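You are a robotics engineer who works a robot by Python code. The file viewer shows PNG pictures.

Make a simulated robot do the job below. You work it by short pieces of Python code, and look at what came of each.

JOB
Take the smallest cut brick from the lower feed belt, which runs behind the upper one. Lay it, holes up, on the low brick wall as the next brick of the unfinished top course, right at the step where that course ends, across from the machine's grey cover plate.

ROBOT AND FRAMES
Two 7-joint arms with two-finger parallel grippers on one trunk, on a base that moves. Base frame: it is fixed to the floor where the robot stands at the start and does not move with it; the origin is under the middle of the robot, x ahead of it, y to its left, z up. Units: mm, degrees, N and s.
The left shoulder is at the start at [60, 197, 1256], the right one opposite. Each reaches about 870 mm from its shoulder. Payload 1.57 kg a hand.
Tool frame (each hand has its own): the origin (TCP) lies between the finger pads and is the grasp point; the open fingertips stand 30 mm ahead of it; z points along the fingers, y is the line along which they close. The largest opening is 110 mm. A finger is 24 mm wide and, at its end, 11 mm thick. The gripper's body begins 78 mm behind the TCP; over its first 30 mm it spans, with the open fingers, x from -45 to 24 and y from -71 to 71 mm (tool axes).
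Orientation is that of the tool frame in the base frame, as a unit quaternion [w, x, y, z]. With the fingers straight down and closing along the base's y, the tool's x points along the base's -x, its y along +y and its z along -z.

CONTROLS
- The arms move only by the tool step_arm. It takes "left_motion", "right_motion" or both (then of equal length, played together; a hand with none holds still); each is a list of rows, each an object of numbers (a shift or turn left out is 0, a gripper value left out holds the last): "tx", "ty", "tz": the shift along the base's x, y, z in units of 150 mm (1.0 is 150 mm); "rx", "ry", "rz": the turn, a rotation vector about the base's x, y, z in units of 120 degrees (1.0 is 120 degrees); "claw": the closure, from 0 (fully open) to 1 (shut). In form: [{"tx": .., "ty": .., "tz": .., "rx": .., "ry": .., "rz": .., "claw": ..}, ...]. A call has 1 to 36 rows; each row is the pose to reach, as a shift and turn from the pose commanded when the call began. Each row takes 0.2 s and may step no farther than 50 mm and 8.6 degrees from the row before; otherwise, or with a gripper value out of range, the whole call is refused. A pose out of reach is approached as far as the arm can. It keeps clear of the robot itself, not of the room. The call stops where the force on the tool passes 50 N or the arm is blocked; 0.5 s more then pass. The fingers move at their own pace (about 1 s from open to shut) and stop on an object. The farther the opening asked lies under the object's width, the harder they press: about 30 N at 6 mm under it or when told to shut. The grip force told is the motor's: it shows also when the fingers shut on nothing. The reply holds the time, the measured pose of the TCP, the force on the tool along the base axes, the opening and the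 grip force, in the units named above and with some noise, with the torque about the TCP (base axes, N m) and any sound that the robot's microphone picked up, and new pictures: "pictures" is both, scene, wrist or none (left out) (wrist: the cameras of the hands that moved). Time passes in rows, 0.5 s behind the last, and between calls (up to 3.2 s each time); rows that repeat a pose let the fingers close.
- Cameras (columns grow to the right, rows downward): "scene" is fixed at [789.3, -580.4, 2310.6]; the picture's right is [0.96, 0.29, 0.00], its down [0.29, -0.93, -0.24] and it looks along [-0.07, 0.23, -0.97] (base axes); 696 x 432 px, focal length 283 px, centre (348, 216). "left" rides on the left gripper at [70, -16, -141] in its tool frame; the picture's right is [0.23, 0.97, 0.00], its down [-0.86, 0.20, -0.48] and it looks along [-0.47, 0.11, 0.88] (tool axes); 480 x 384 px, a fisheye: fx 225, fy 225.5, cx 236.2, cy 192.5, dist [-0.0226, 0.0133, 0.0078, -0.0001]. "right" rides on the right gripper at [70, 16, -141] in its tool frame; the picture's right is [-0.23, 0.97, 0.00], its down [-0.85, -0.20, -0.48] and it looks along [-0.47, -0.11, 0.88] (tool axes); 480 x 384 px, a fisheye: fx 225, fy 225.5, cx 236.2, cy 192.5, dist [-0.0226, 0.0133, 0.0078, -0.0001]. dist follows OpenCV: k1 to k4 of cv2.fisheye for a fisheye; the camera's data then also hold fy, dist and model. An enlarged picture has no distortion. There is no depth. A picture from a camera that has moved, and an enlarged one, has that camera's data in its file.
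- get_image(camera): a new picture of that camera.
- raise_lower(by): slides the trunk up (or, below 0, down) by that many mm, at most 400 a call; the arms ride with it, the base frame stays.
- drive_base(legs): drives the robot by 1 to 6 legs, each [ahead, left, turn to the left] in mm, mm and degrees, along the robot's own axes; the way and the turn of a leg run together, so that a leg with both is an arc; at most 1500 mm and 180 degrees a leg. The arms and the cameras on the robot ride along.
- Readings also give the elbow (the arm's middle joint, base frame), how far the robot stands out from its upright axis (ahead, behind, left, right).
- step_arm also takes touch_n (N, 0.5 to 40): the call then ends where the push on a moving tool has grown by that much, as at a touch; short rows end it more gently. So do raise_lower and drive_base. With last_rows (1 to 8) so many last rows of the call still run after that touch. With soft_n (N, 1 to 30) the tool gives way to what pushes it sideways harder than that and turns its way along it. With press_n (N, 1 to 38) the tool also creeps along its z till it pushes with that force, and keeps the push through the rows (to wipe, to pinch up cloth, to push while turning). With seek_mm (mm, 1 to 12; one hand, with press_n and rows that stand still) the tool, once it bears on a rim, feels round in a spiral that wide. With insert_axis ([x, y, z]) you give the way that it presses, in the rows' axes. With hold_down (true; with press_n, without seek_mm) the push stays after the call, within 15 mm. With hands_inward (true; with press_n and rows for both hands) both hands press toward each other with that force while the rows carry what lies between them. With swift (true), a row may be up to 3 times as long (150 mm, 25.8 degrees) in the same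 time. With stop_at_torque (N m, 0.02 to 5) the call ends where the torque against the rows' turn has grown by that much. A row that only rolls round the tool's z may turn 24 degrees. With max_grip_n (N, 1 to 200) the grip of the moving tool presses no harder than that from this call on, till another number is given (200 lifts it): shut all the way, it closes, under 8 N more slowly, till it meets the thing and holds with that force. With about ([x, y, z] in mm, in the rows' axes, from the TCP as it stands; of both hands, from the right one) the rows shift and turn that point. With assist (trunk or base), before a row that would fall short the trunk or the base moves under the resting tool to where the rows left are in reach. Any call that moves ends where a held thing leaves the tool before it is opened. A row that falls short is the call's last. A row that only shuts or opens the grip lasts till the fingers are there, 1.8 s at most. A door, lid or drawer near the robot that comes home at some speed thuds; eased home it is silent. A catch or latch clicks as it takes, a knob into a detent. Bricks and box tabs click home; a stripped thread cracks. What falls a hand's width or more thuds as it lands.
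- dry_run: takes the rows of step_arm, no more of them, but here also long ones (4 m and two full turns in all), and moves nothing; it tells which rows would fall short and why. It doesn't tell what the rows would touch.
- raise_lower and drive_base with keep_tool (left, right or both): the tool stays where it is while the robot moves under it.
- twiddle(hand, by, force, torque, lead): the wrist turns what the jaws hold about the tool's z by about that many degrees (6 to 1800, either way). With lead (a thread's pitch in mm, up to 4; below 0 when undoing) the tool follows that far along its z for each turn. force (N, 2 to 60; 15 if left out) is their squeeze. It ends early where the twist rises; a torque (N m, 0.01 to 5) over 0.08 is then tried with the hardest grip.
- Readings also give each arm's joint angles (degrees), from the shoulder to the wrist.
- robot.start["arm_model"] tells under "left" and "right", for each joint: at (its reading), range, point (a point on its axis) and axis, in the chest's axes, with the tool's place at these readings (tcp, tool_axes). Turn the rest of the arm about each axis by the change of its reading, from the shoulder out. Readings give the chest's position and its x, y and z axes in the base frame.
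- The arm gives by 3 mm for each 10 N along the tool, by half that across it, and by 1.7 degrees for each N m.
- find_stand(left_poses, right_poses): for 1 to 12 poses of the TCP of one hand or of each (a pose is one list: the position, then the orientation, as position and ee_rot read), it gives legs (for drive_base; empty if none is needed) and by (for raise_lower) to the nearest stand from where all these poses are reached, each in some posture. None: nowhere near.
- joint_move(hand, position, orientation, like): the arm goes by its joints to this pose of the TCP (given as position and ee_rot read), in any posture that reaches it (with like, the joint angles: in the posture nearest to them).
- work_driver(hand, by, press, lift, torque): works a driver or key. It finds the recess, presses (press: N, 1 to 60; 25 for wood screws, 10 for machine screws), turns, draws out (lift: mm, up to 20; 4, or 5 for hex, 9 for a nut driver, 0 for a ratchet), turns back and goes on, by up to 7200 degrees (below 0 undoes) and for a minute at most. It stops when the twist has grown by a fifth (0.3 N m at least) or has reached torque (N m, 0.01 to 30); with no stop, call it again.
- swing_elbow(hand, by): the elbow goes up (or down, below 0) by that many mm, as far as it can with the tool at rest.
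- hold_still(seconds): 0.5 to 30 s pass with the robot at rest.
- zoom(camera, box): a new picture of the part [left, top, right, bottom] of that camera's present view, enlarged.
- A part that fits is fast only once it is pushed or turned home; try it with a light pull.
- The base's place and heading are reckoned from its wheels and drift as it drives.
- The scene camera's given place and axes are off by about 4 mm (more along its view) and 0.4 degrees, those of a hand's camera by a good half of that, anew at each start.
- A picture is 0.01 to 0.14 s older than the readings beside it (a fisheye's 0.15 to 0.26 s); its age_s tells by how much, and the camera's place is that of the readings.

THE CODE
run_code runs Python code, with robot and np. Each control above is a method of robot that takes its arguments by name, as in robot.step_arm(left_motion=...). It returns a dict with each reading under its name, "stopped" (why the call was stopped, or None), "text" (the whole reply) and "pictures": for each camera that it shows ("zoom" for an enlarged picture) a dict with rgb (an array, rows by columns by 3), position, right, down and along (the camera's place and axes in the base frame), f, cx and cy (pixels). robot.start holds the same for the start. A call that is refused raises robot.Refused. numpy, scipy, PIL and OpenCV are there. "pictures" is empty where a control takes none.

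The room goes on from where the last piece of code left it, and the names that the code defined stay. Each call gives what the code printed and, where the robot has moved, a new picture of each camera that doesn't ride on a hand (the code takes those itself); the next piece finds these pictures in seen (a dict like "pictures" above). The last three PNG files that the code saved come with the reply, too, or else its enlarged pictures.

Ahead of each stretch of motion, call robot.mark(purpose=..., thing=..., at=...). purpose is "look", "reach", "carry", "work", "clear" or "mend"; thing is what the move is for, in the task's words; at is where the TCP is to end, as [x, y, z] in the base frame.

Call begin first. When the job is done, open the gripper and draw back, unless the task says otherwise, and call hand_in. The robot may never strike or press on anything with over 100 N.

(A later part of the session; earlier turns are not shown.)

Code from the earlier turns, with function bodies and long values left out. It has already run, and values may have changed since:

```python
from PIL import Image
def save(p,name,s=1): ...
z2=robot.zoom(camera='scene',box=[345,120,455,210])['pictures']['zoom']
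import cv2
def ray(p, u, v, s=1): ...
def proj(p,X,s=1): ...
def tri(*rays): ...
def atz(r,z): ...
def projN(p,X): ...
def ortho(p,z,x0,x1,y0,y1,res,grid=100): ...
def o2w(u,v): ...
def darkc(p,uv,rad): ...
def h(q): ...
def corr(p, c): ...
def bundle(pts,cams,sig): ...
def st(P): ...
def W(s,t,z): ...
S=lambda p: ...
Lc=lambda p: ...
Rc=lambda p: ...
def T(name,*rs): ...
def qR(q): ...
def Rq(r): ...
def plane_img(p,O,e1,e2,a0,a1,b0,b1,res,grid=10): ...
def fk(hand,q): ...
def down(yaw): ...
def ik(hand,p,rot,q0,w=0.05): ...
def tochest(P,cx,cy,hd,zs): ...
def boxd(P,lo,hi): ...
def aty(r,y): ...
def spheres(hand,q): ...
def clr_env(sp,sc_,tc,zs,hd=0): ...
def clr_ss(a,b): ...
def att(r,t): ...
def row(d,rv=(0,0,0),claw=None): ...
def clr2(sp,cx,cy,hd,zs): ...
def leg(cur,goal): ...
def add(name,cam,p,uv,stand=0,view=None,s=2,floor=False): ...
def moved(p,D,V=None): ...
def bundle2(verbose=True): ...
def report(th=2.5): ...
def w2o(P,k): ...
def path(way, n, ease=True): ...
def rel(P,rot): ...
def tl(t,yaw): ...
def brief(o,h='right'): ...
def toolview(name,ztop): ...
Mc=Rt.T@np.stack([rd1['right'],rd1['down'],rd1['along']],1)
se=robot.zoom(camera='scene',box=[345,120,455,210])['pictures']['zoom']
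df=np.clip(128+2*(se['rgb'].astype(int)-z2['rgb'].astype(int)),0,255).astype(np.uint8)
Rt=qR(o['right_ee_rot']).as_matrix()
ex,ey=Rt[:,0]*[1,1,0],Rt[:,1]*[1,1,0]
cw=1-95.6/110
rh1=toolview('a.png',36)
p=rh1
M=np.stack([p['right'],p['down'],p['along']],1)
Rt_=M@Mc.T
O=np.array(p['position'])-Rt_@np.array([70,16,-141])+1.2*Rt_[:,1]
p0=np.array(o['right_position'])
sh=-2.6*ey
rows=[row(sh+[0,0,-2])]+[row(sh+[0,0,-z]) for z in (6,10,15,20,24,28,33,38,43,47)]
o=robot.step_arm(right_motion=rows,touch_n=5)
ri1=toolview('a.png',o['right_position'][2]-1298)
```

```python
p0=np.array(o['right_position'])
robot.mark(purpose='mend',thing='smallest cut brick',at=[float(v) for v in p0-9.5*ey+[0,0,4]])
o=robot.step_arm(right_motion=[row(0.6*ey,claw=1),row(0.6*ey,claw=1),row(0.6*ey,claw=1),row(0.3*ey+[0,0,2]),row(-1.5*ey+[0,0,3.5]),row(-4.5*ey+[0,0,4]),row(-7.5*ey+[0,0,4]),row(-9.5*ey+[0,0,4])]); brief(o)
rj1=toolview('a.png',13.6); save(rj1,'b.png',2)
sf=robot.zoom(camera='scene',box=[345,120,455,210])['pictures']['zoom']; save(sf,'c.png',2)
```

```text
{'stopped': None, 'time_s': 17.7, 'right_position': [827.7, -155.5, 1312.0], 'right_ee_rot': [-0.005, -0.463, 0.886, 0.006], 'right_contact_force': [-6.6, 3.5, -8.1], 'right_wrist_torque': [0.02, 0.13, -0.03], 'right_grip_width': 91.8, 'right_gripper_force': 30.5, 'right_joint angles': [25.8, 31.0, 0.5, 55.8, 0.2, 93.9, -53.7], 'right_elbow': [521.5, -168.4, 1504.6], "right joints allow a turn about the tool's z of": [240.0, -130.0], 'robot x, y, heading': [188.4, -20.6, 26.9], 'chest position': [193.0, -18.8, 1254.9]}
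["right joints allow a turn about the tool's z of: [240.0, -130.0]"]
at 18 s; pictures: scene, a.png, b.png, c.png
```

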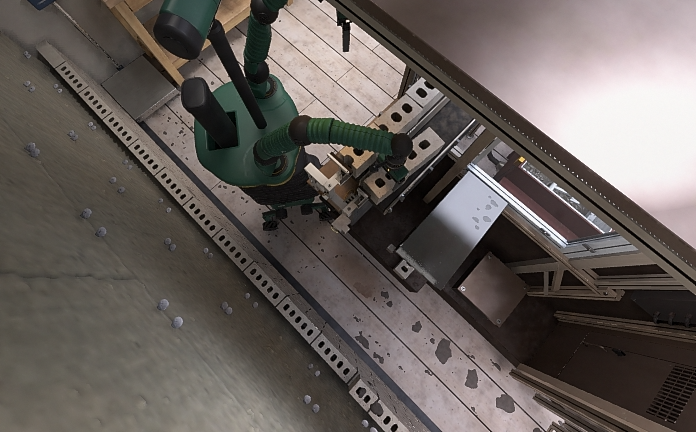

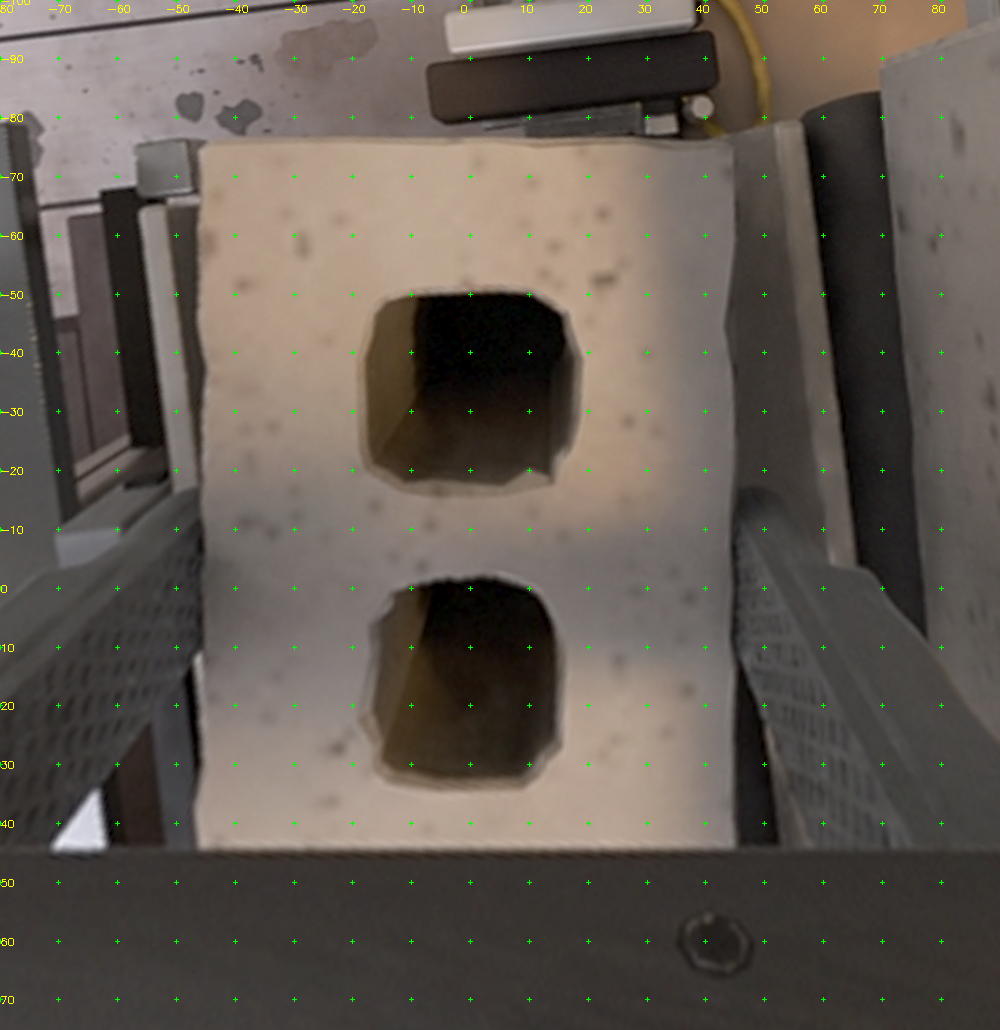

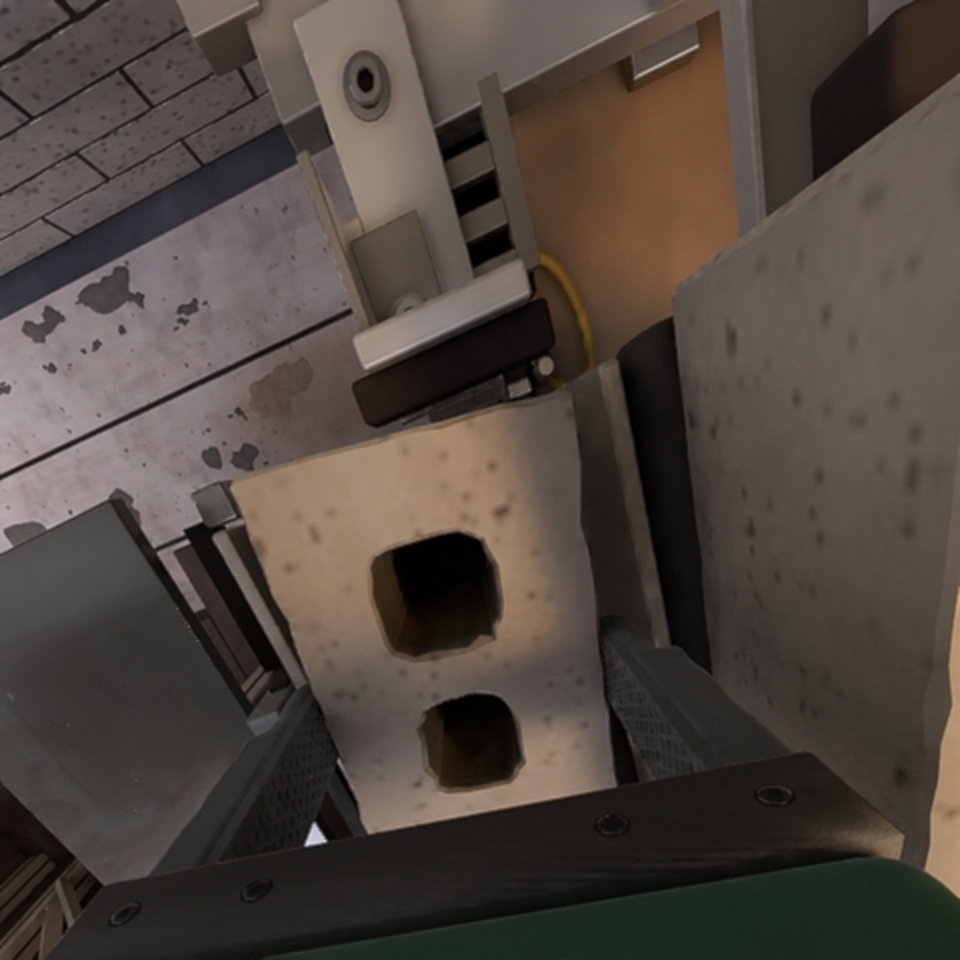

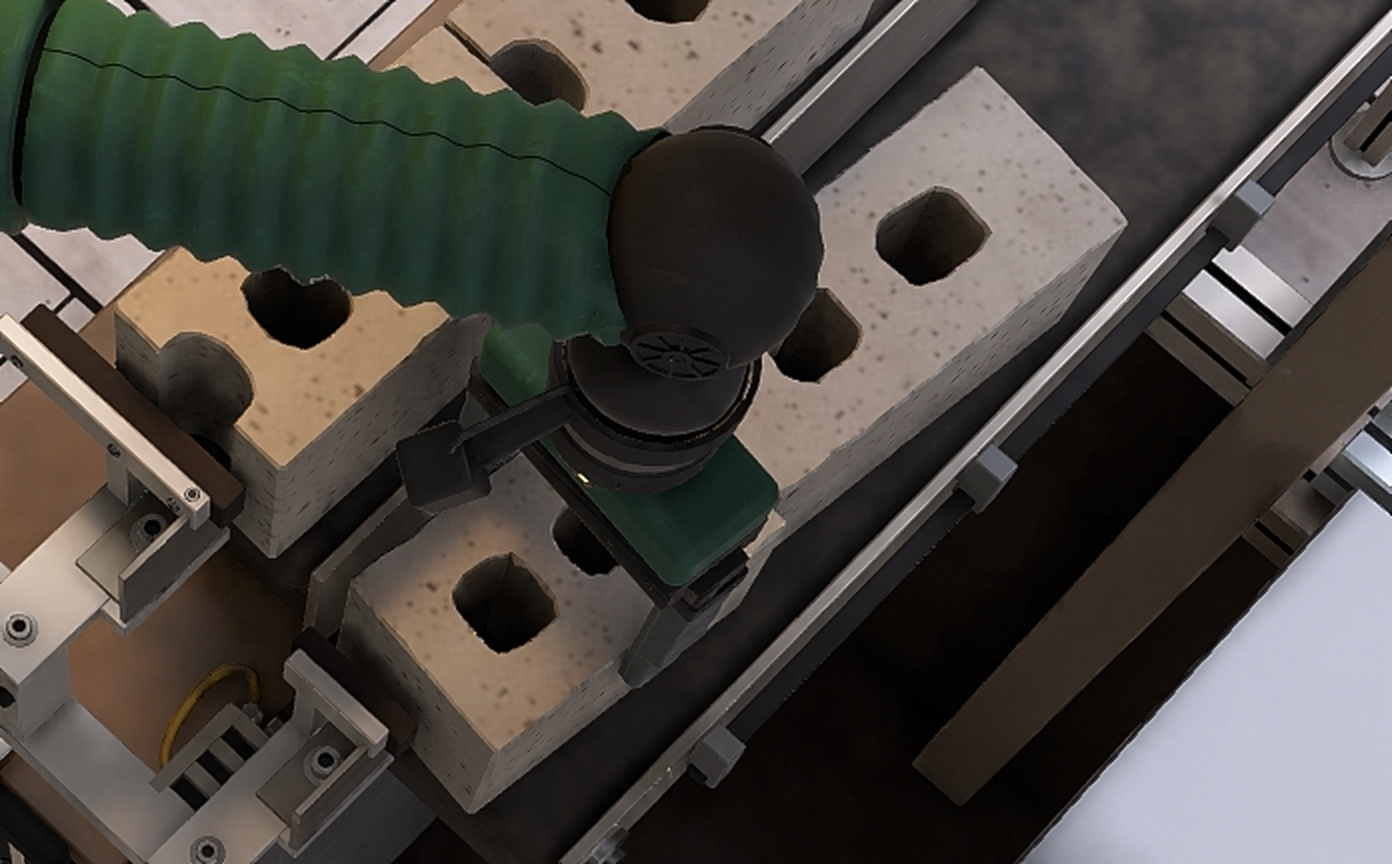

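```python
cw=1-98.5/110
robot.mark(purpose='mend',thing='smallest cut brick',at=[float(v) for v in np.array(o['right_position'])+[0,0,-27]])
o=robot.step_arm(right_motion=[row(3*ey+[0,0,-3]),row(3*ey+[0,0,-3],claw=cw)]); brief(o)
rows=[row([0,0,-z]) for z in (3,6,10,15,20,25,28)]
o=robot.step_arm(right_motion=rows,touch_n=5); brief(o)
rk1=toolview('a.png',o['right_position'][2]-1298); save(rk1,'b.png',2)
sg=robot.zoom(camera='scene',box=[345,120,455,210])['pictures']['zoom']; save(sg,'c.png',2)
```

```text
{'stopped': None, 'time_s': 18.5, 'right_position': [830.3, -157.3, 1311.2], 'right_ee_rot': [0.0, -0.463, 0.887, 0.004], 'right_contact_force': [0.0, -0.1, -0.2], 'right_wrist_torque': [-0.03, -0.01, -0.03], 'right_grip_width': 99.1, 'right_gripper_force': 0.1, 'right_joint angles': [25.8, 30.0, 0.5, 57.3, 0.1, 92.7, -53.8], 'right_elbow': [519.5, -169.0, 1509.2], "right joints allow a turn about the tool's z of": [240.0, -130.0], 'robot x, y, heading': [188.5, -20.7, 26.9], 'chest position': [195.0, -20.5, 1255.6]}
["right joints allow a turn about the tool's z of: [240.0, -130.0]"]
{'stopped': None, 'time_s': 20.3, 'right_position': [829.0, -157.2, 1283.8], 'right_ee_rot': [0.0, -0.463, 0.887, 0.004], 'right_contact_force': [-1.0, 0.2, 0.1], 'right_wrist_torque': [0.02, 0.0, 0.03], 'right_grip_width': 99.1, 'right_gripper_force': 0.0, 'right_joint angles': [25.8, 29.3, 0.5, 63.6, 0.1, 87.2, -53.7], 'right_elbow': [516.4, -164.8, 1508.4], "right joints allow a turn about the tool's z of": [240.0, -130.0], 'robot x, y, heading': [188.4, -20.6, 26.9], 'chest position': [194.6, -20.2, 1255.6]}
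["right joints allow a turn about the tool's z of: [240.0, -130.0]"]
at 20 s; pictures: scene, a.png, b.png, c.png
```

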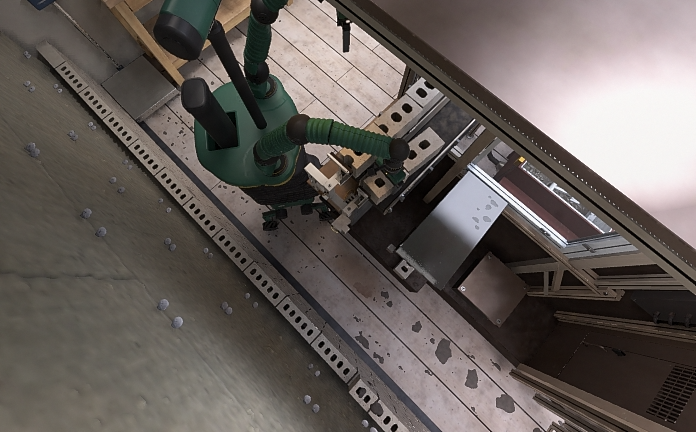

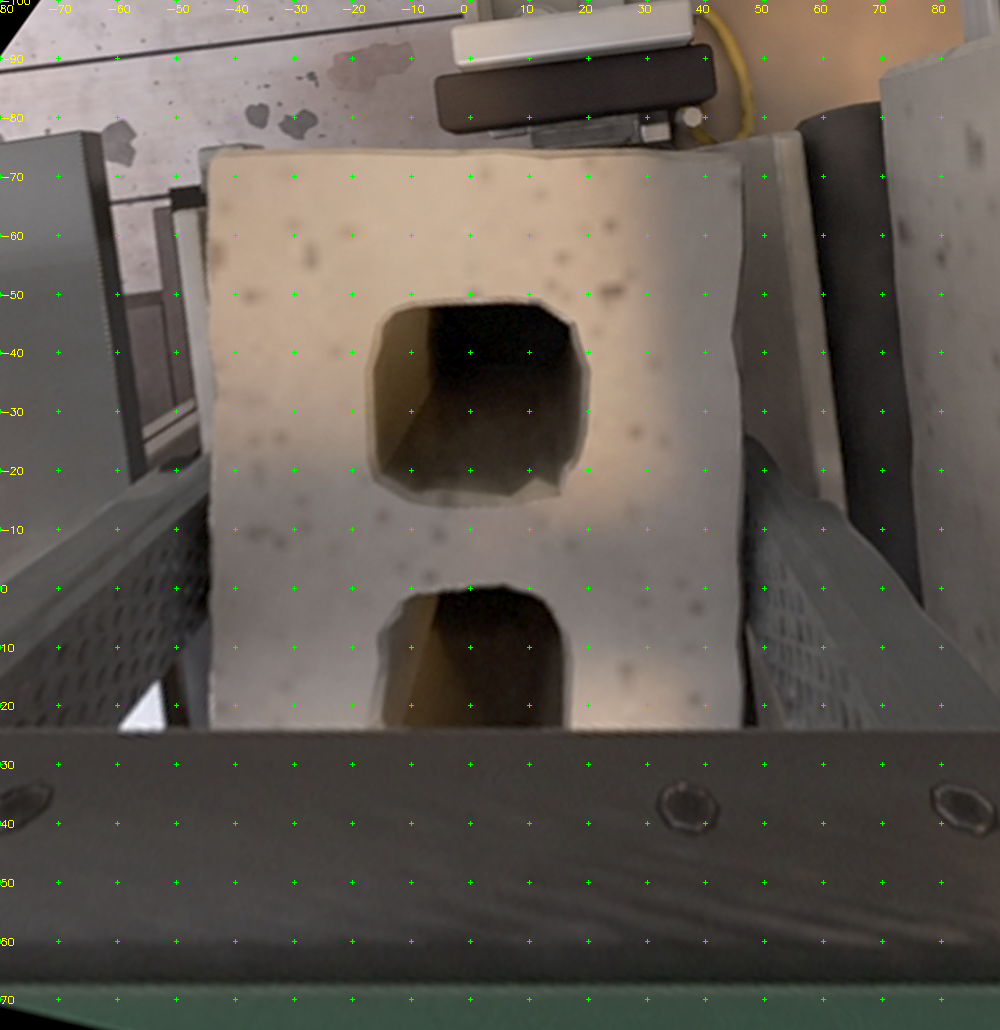

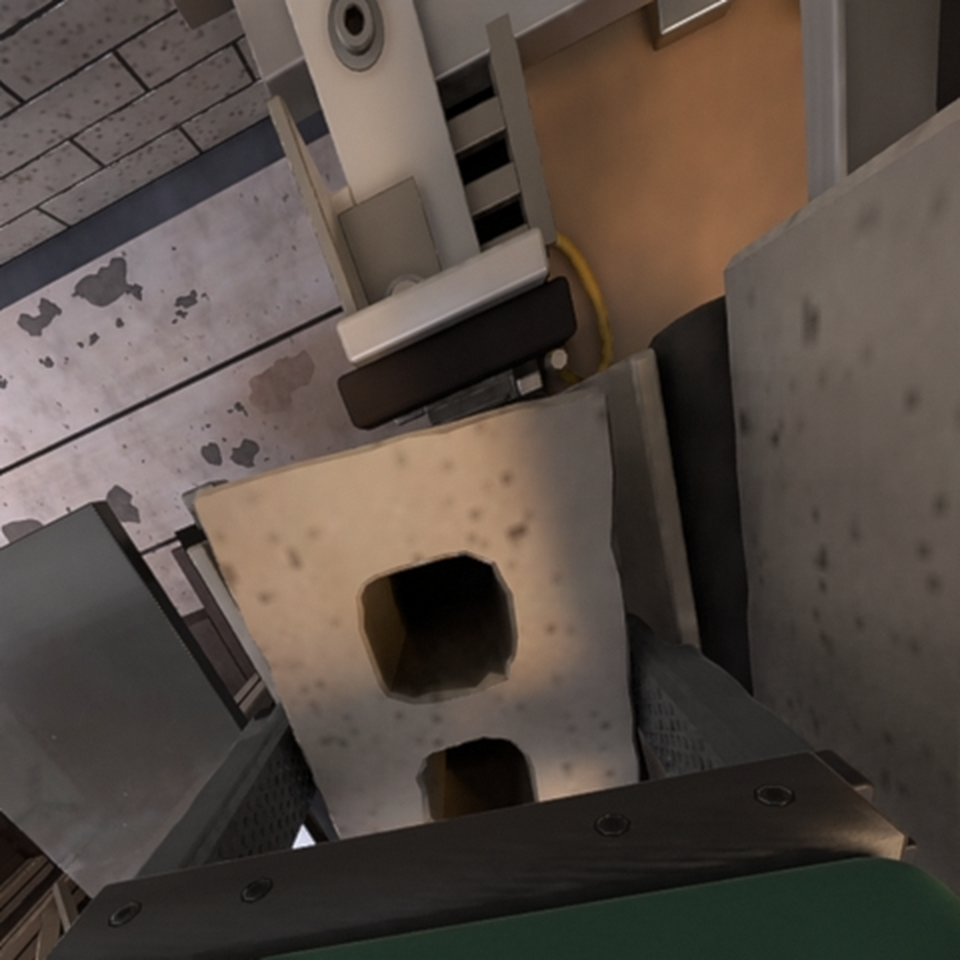

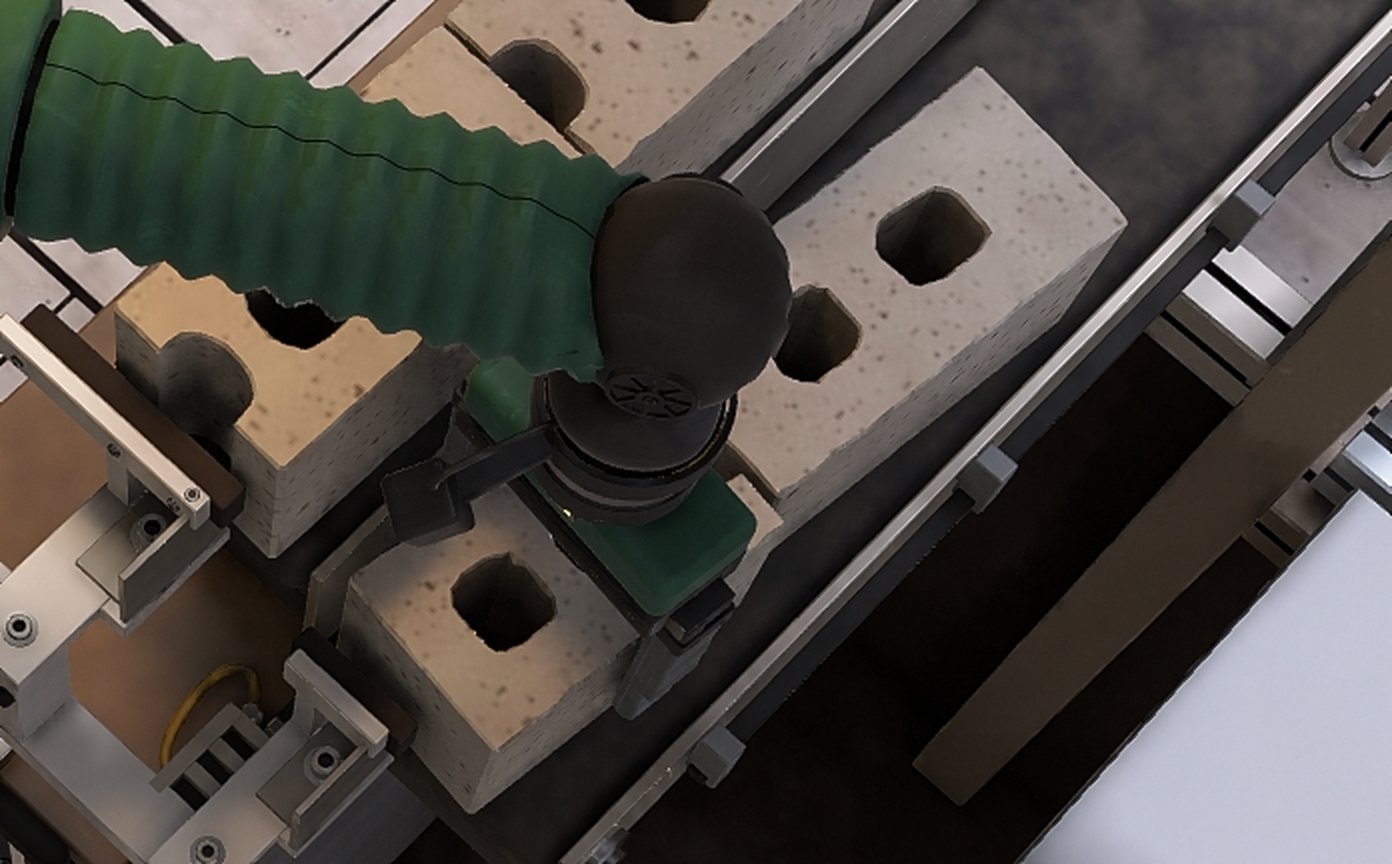

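```python
p0=np.array(o['right_position']); sh=1.4*ey-1.0*ex
o=robot.step_arm(right_motion=[row(sh,claw=1)]*2); brief(o)
rl0=toolview('a.png',-14)
robot.mark(purpose='carry',thing='smallest cut brick',at=[float(v) for v in p0+sh+[0,0,13]])
o=robot.step_arm(right_motion=[row([0,0,z]) for z in (3,6,9,11.5,13)]); brief(o)
rl1=toolview('b.png',-14)
sg=robot.zoom(camera='scene',box=[345,120,455,210])['pictures']['zoom']; save(sg,'c.png',2)
```

```text
{'stopped': None, 'time_s': 21.3, 'right_position': [828.4, -157.2, 1285.1], 'right_ee_rot': [-0.002, -0.463, 0.887, 0.002], 'right_contact_force': [-4.7, 1.3, 1.3], 'right_wrist_torque': [-0.32, -0.51, 0.03], 'right_grip_width': 92.3, 'right_gripper_force': 29.9, 'right_joint angles': [25.4, 29.1, 0.5, 63.9, -0.2, 87.1, -53.4], 'right_elbow': [514.3, -166.3, 1510.4], "right joints allow a turn about the tool's z of": [240.0, -130.0], 'robot x, y, heading': [188.4, -20.6, 26.9], 'chest position': [192.9, -19.9, 1255.3]}
["right joints allow a turn about the tool's z of: [240.0, -130.0]"]
{'stopped': None, 'time_s': 23.0, 'right_position': [832.0, -156.9, 1296.3], 'right_ee_rot': [-0.004, -0.462, 0.887, 0.003], 'right_contact_force': [0.4, -0.4, -16.9], 'right_wrist_torque': [0.02, -0.01, -0.01], 'right_grip_width': 92.2, 'right_gripper_force': 30.5, 'right_joint angles': [25.3, 29.3, 0.5, 60.8, -0.2, 90.0, -53.3], 'right_elbow': [513.1, -164.7, 1510.7], "right joints allow a turn about the tool's z of": [240.0, -130.0], 'robot x, y, heading': [188.4, -20.6, 26.9], 'chest position': [197.8, -21.6, 1255.8]}
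["right joints allow a turn about the tool's z of: [240.0, -130.0]"]
at 23 s; pictures: scene, a.png, b.png, c.png
```

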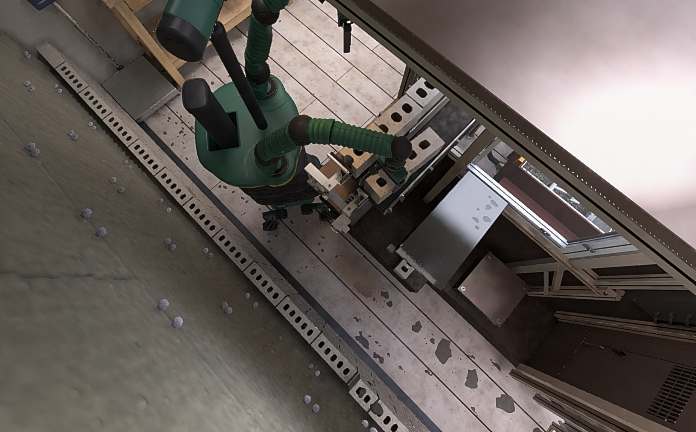

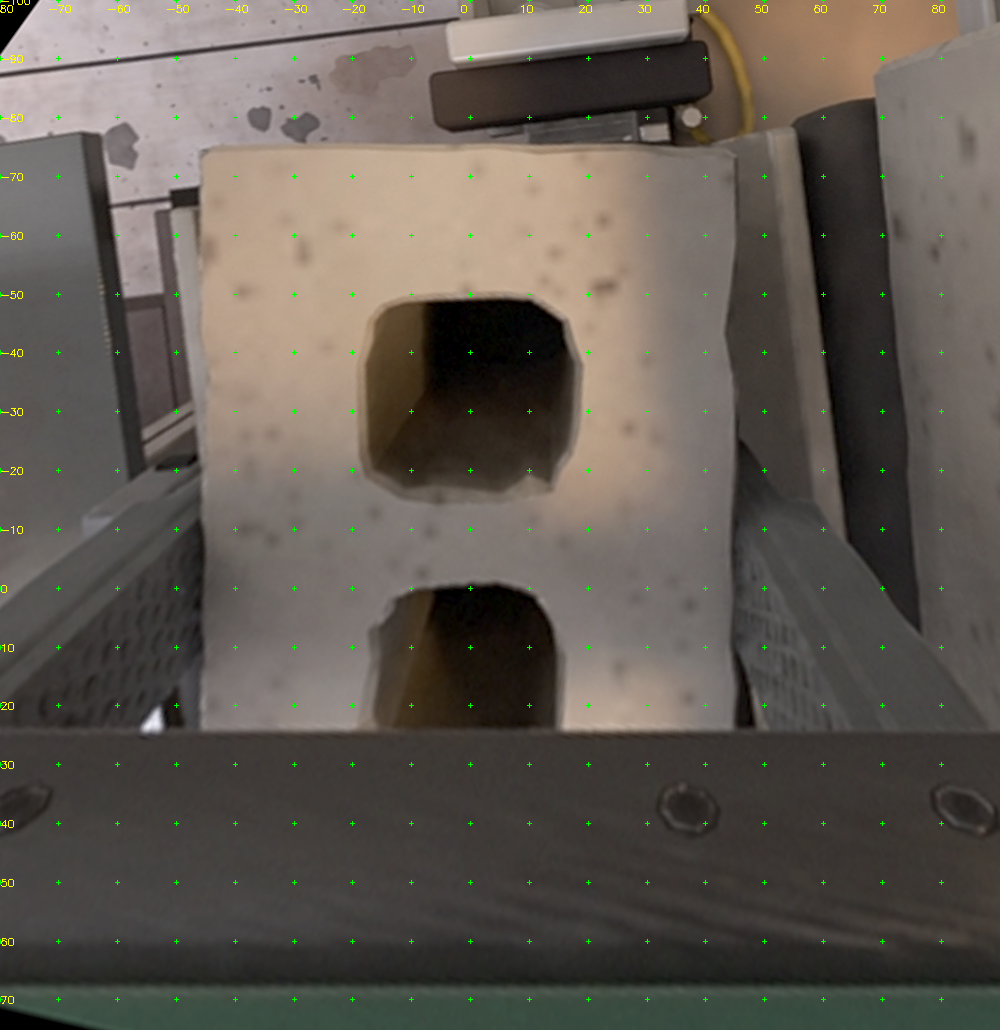

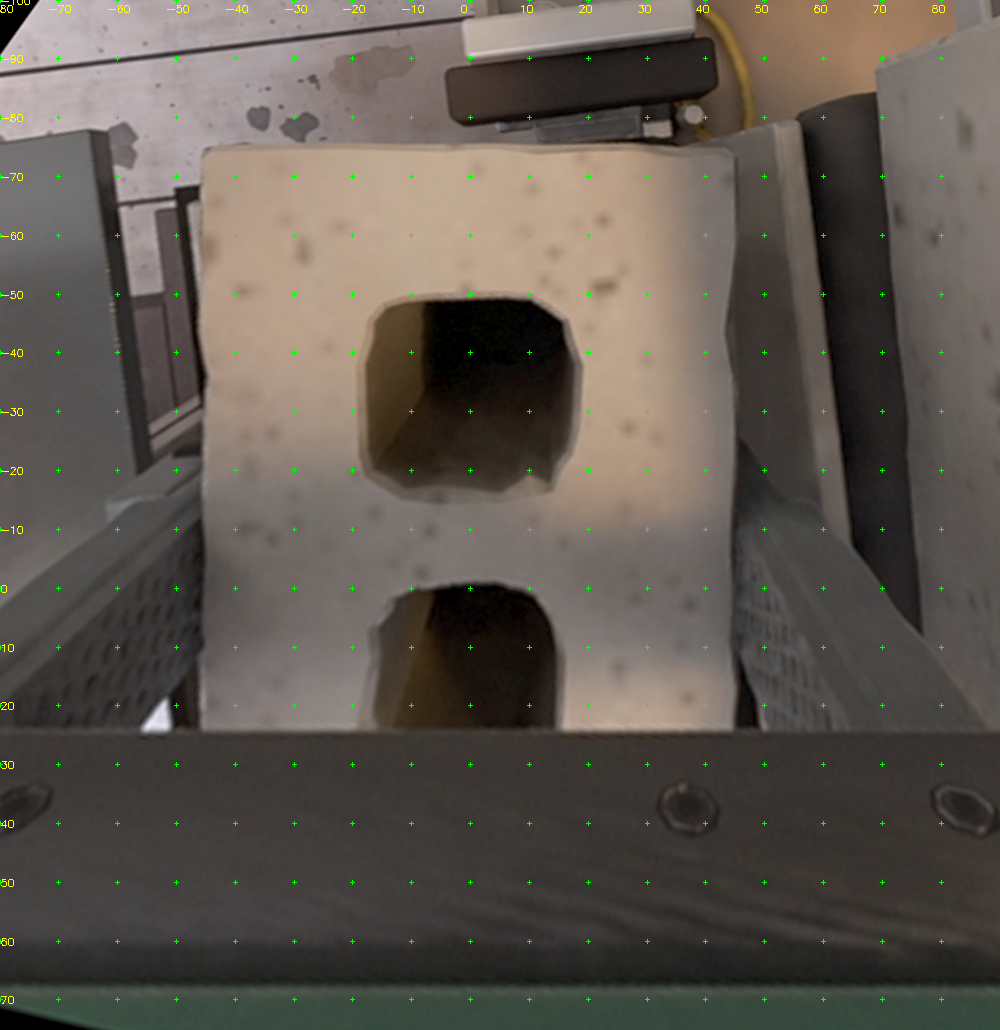

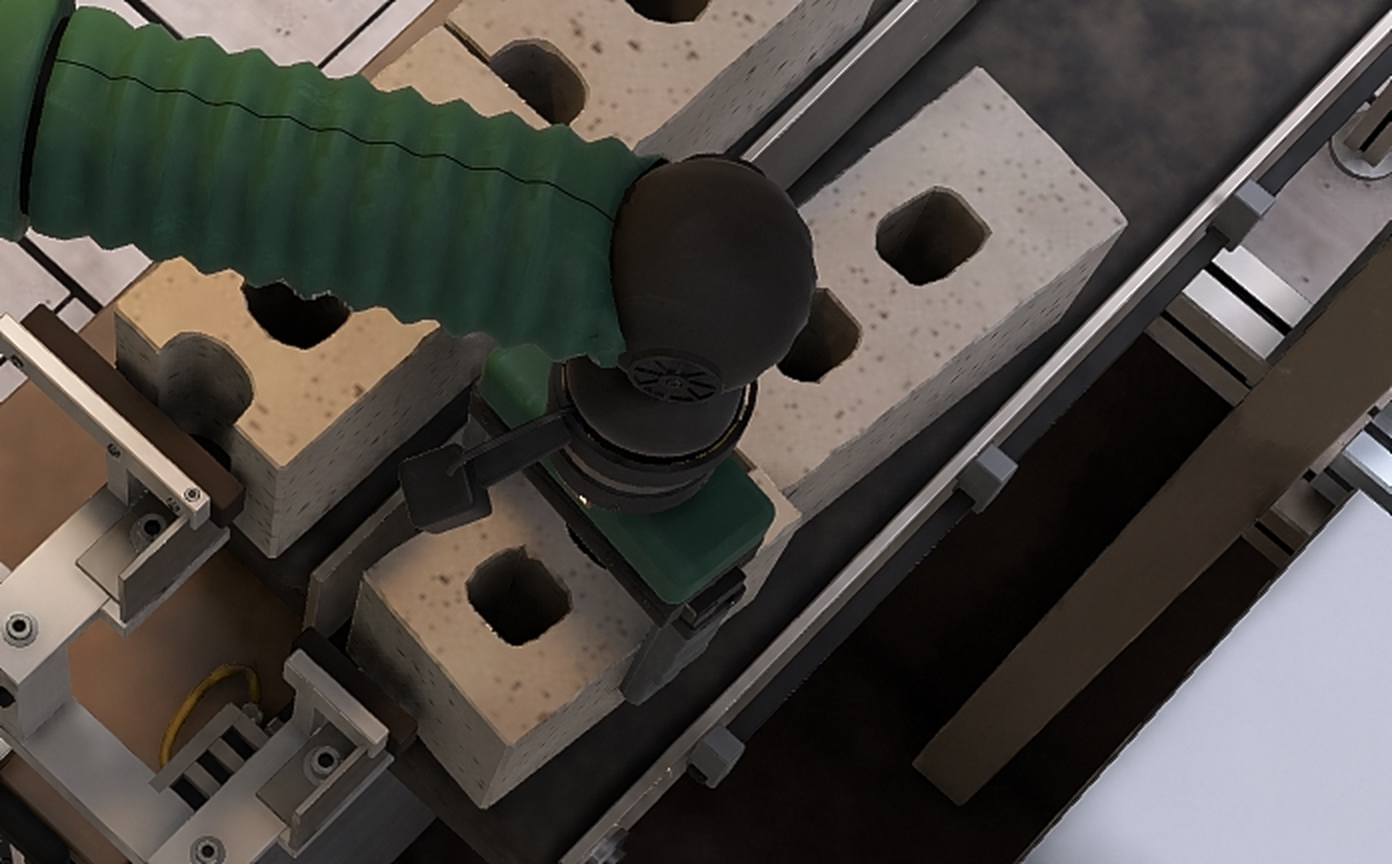

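```python
def slip(pa,pb):
    ga,gb=[cv2.cvtColor(p['rgb'],cv2.COLOR_RGB2GRAY).astype(np.float32) for p in (pa,pb)]
    ga,gb=[np.log(cv2.GaussianBlur(g,(0,0),0.8)+20)-np.log(cv2.GaussianBlur(g,(0,0),4)+20) for g in (ga,gb)]
    m=np.zeros(ga.shape,np.uint8); cv2.fillPoly(m,[np.array([(110,252),(295,208),(308,380),(175,400)])],255)
    cc,H=cv2.findTransformECC(ga,gb,np.eye(3,dtype=np.float32),cv2.MOTION_HOMOGRAPHY,(3,100,1e-6),m,1)
    P=np.array([[(110,252),(295,208),(308,380),(175,400)]],np.float32)
    return round(cc,3),(cv2.perspectiveTransform(P,H)-P)[0].round(2).tolist()
print(slip(rl0,rl1))
p0=np.array(o['right_position'])
rows=[row(1.5*ex*k+[0,0,z]) for z,k in ((26,1),(52,1),(70,1.5),(80,3),(84,5))]
t=robot.dry_run(right_motion=rows)['text']; print(t)
if t.startswith('every'):
    robot.mark(purpose='carry',thing='smallest cut brick',at=[float(v) for v in p0+7.5*ex+[0,0,84]])
    o=robot.step_arm(right_motion=rows); brief(o)
    rm1=toolview('a.png',-14); save(rm1,'b.png',2); print(slip(rl0,rm1))
```

```text
(0.995, [[-0.25999999046325684, -0.10999999940395355], [0.4399999976158142, -0.41999998688697815], [0.2199999988079071, 0.17000000178813934], [-0.009999999776482582, -0.4399999976158142]])
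every row is in reach
{'stopped': None, 'time_s': 24.5, 'right_position': [830.1, -162.3, 1382.0], 'right_ee_rot': [-0.004, -0.462, 0.887, 0.004], 'right_contact_force': [-0.3, -0.6, -21.3], 'right_wrist_torque': [0.02, -0.02, -0.01], 'right_grip_width': 92.2, 'right_gripper_force': 29.7, 'right_joint angles': [25.9, 37.4, 0.4, 30.7, -0.2, 112.1, -54.0], 'right_elbow': [548.4, -164.1, 1484.7], "right joints allow a turn about the tool's z of": [230.0, -120.0], 'robot x, y, heading': [188.4, -20.6, 26.9], 'chest position': [197.3, -21.7, 1255.8]}
["right joints allow a turn about the tool's z of: [230.0, -120.0]"]
(0.864, [[-0.10000000149011612, 1.649999976158142], [2.8299999237060547, -3.950000047683716], [2.190000057220459, 0.4000000059604645], [-0.7599999904632568, -0.6200000047683716]])
at 24 s; pictures: scene, a.png, b.png
```

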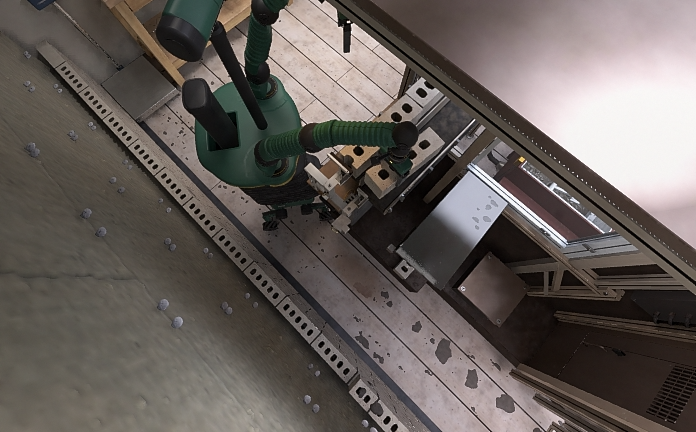

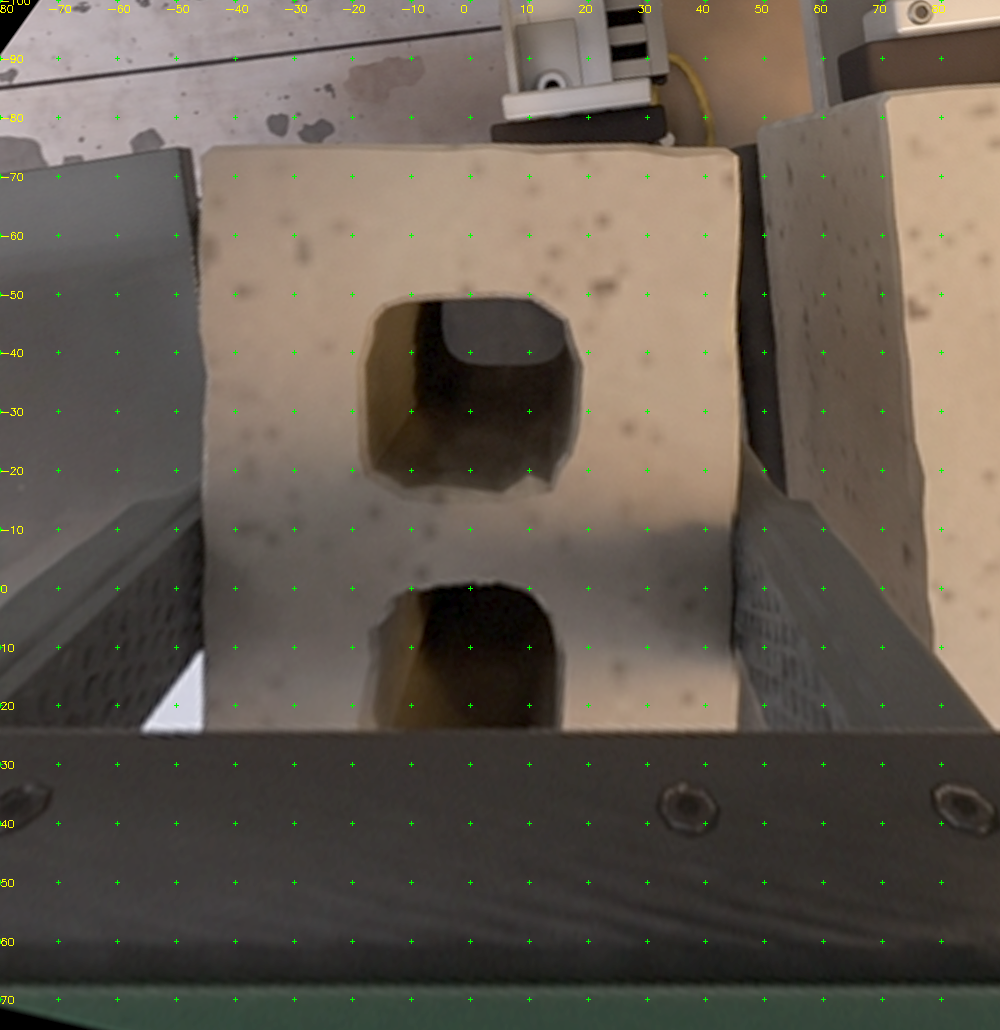

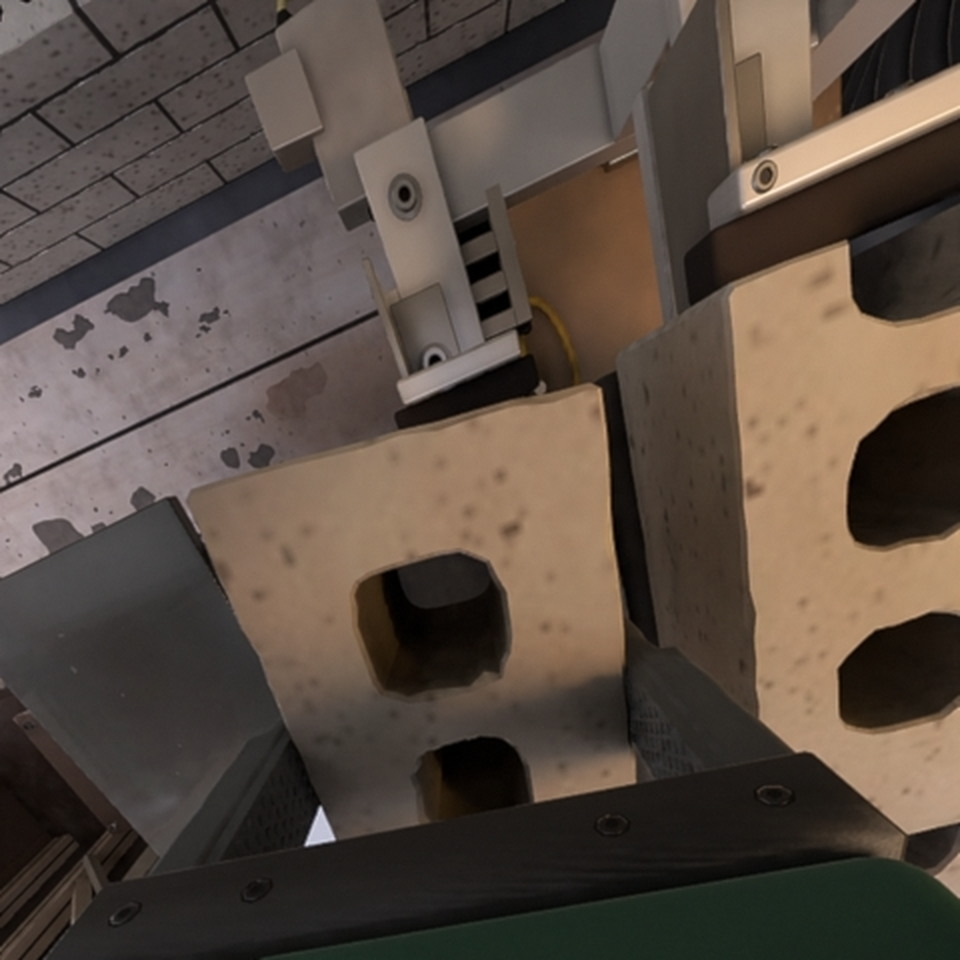

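```python
o2=robot.hold_still(seconds=1.0); print(o2['text'])
rn1=toolview('a.png',-14)
def slip(pa,pb):
    out=[]
    ga,gb=[cv2.cvtColor(p['rgb'],cv2.COLOR_RGB2GRAY).astype(np.float32) for p in (pa,pb)]
    for u,v in [(256,263),(145,277),(130,300),(274,314)]:
        out.append((darkc(pb,(u,v),5)-darkc(pa,(u,v),5)).round(2).tolist())
    return out
print(slip(rl0,rl1),slip(rl0,rm1),slip(rl0,rn1),sep='\n')
rb=robot.zoom(camera='right',box=[320,300,420,384])['pictures']['zoom']; save(rb,'b.png',2)
```

```text
time_s: 25.5
left_position: [528.3, 279.5, 1466.4]
left_ee_rot: [-0.002, -0.231, 0.973, 0.001]
left_contact_force: [-0.4, 0.1, 0.0]
left_mean force: [-0.02, 0.23, 0.22]
left_wrist_torque: [0.01, 0.02, 0.02]
left_grip_width: 110.1
left_gripper_force: 0.0
left_joint angles: [-11.5, 14.4, 0.0, 50.4, 0.0, 115.0, 11.5]
left_elbow: [260.5, 212.1, 1547.7]
right_position: [830.1, -162.3, 1382.1]
right_ee_rot: [-0.004, -0.462, 0.887, 0.003]
right_contact_force: [0.0, -0.1, -22.2]
right_mean force: [0.0, 0.33, -21.39]
right_wrist_torque: [0.04, -0.04, 0.01]
right_grip_width: 92.2
right_gripper_force: 29.8
right_joint angles: [25.9, 37.3, 0.4, 30.7, -0.2, 112.1, -54.0]
right_elbow: [548.4, -164.1, 1484.7]
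trunk travel left (down, up): [-751.0, 239.0]
robot x, y, heading: [188.4, -20.6, 26.9]
stands out: [558.0, 310.0, 301.0, 476.0]
chest position: [197.3, -21.7, 1255.8]
chest axes: [[0.8934, 0.4492, -0.0048], [-0.4492, 0.8934, 0.0035], [0.0059, -0.001, 1.0]]
[[-0.47, 0.14], [-0.15, -0.16], [-0.14, -0.2], [-0.49, 0.06]]
[[-0.62, 0.3], [-0.16, -0.28], [-0.19, -0.07], [-0.67, 0.27]]
[[-0.57, 0.29], [-0.16, -0.18], [-0.11, -0.11], [-0.6, 0.25]]
at 25 s; pictures: scene, a.png, b.png
```

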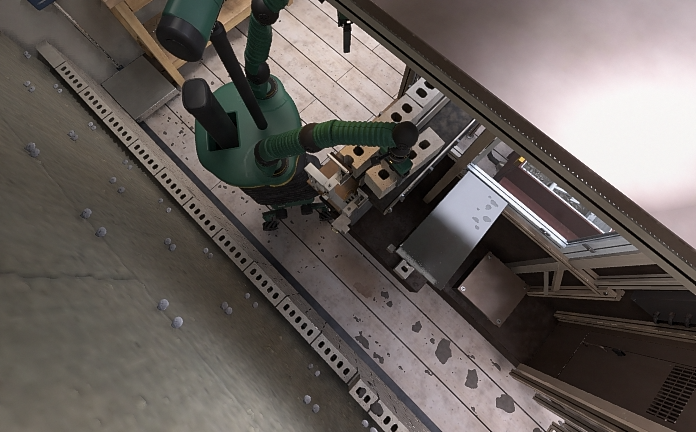

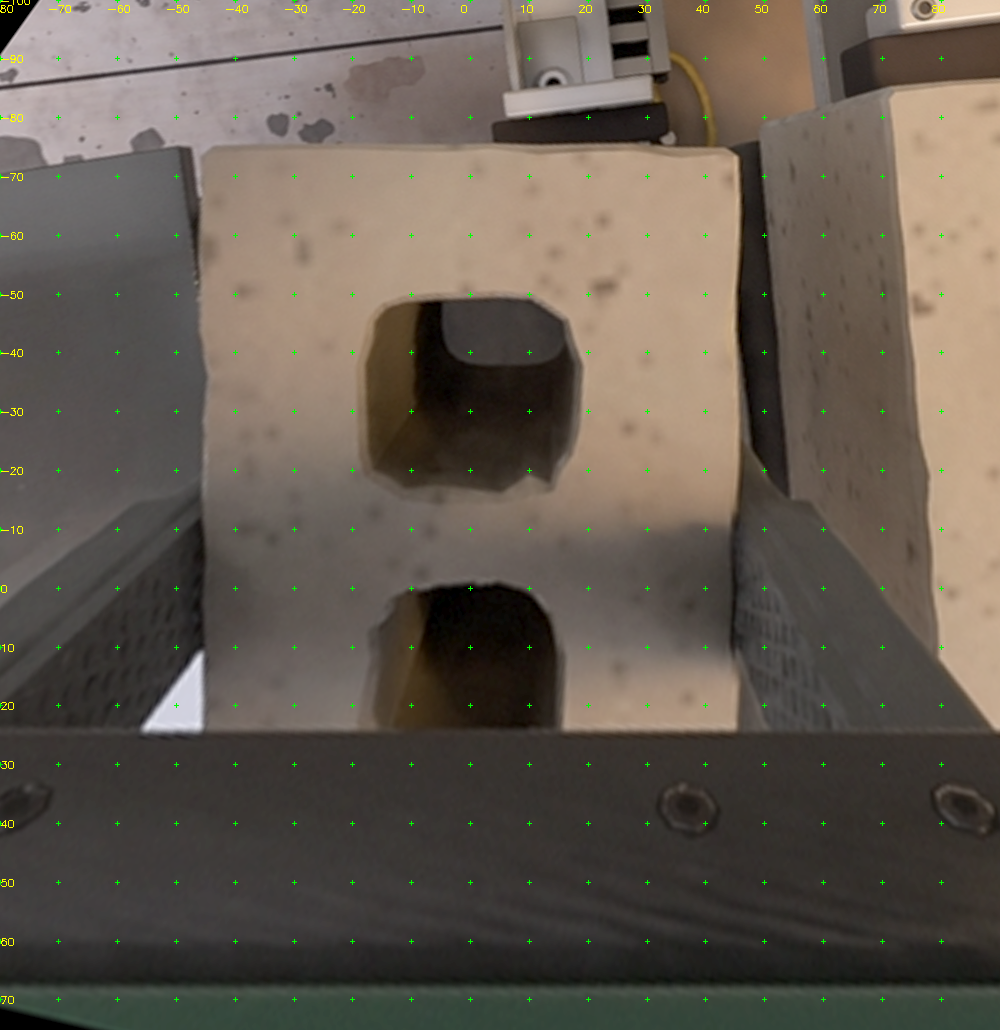

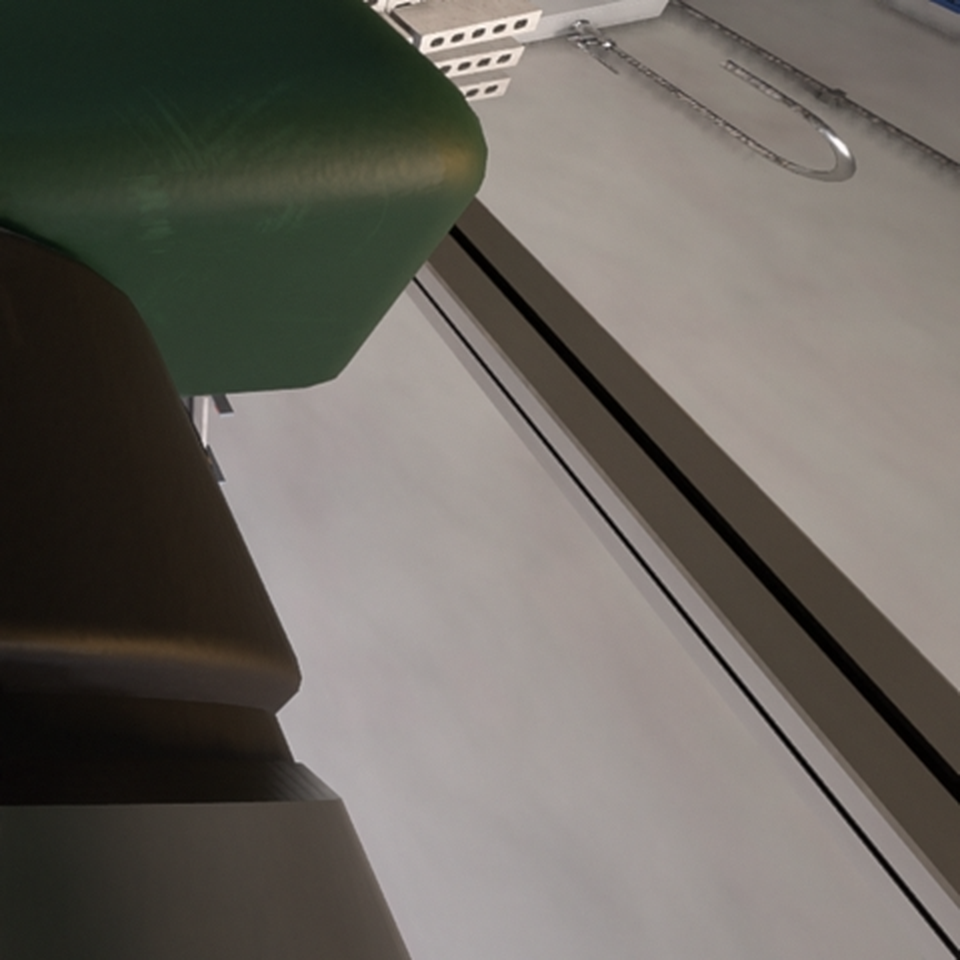

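```python
o=o2; cur=np.array(o['right_position']); R0=qR(o['right_ee_rot']); print(st(cur))
e=w2o(W(858,85,cur[2]),1)-cur
pp=path([np.r_[W(38,-75,0),0,0,-14],np.r_[e,0,0,-44]],10)
rows=[row(p[:3],p[3:]) for p in pp]
t=robot.dry_run(right_motion=rows)['text']; print(t)
if t.startswith('every'):
    robot.mark(purpose='carry',thing='smallest cut brick',at=[float(v) for v in cur+e])
    o=robot.step_arm(right_motion=rows); brief(o)
    ro1=toolview('a.png',-14); print(slip(rl0,ro1))
    ro=robot.get_image(camera='right')['pictures']['right']; save(ro,'a.png',2)
    print([proj(ro,W(800,t,1230),1).round(0).tolist() for t in (500,750,1000,1400)])
    ro2=robot.zoom(camera='right',box=[385,235,475,335])['pictures']['zoom']; save(ro2,'b.png',2)
```

```text
[ 811.7  237.9 1382.1]
every row is in reach
{'stopped': None, 'time_s': 28.7, 'right_position': [789.4, -326.9, 1380.9], 'right_ee_rot': [-0.001, -0.098, 0.995, 0.003], 'right_contact_force': [0.0, -0.2, -20.8], 'right_wrist_torque': [0.03, -0.04, -0.02], 'right_grip_width': 92.2, 'right_gripper_force': 30.1, 'right_joint angles': [42.3, 30.4, -7.4, 43.0, 4.1, 106.6, -32.1], 'right_elbow': [511.9, -227.2, 1507.5], "right joints allow a turn about the tool's z of": [210.0, -150.0], 'robot x, y, heading': [188.4, -20.6, 26.9], 'chest position': [196.3, -22.9, 1255.6]}
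["right joints allow a turn about the tool's z of: [210.0, -150.0]"]
[[-0.48, 0.23], [-0.08, -0.18], [-0.02, -0.14], [-0.64, 0.24]]
[[425.0, 213.0], [457.0, 241.0], [474.0, 257.0], [490.0, 273.0]]
at 29 s; pictures: scene, a.png, b.png
```

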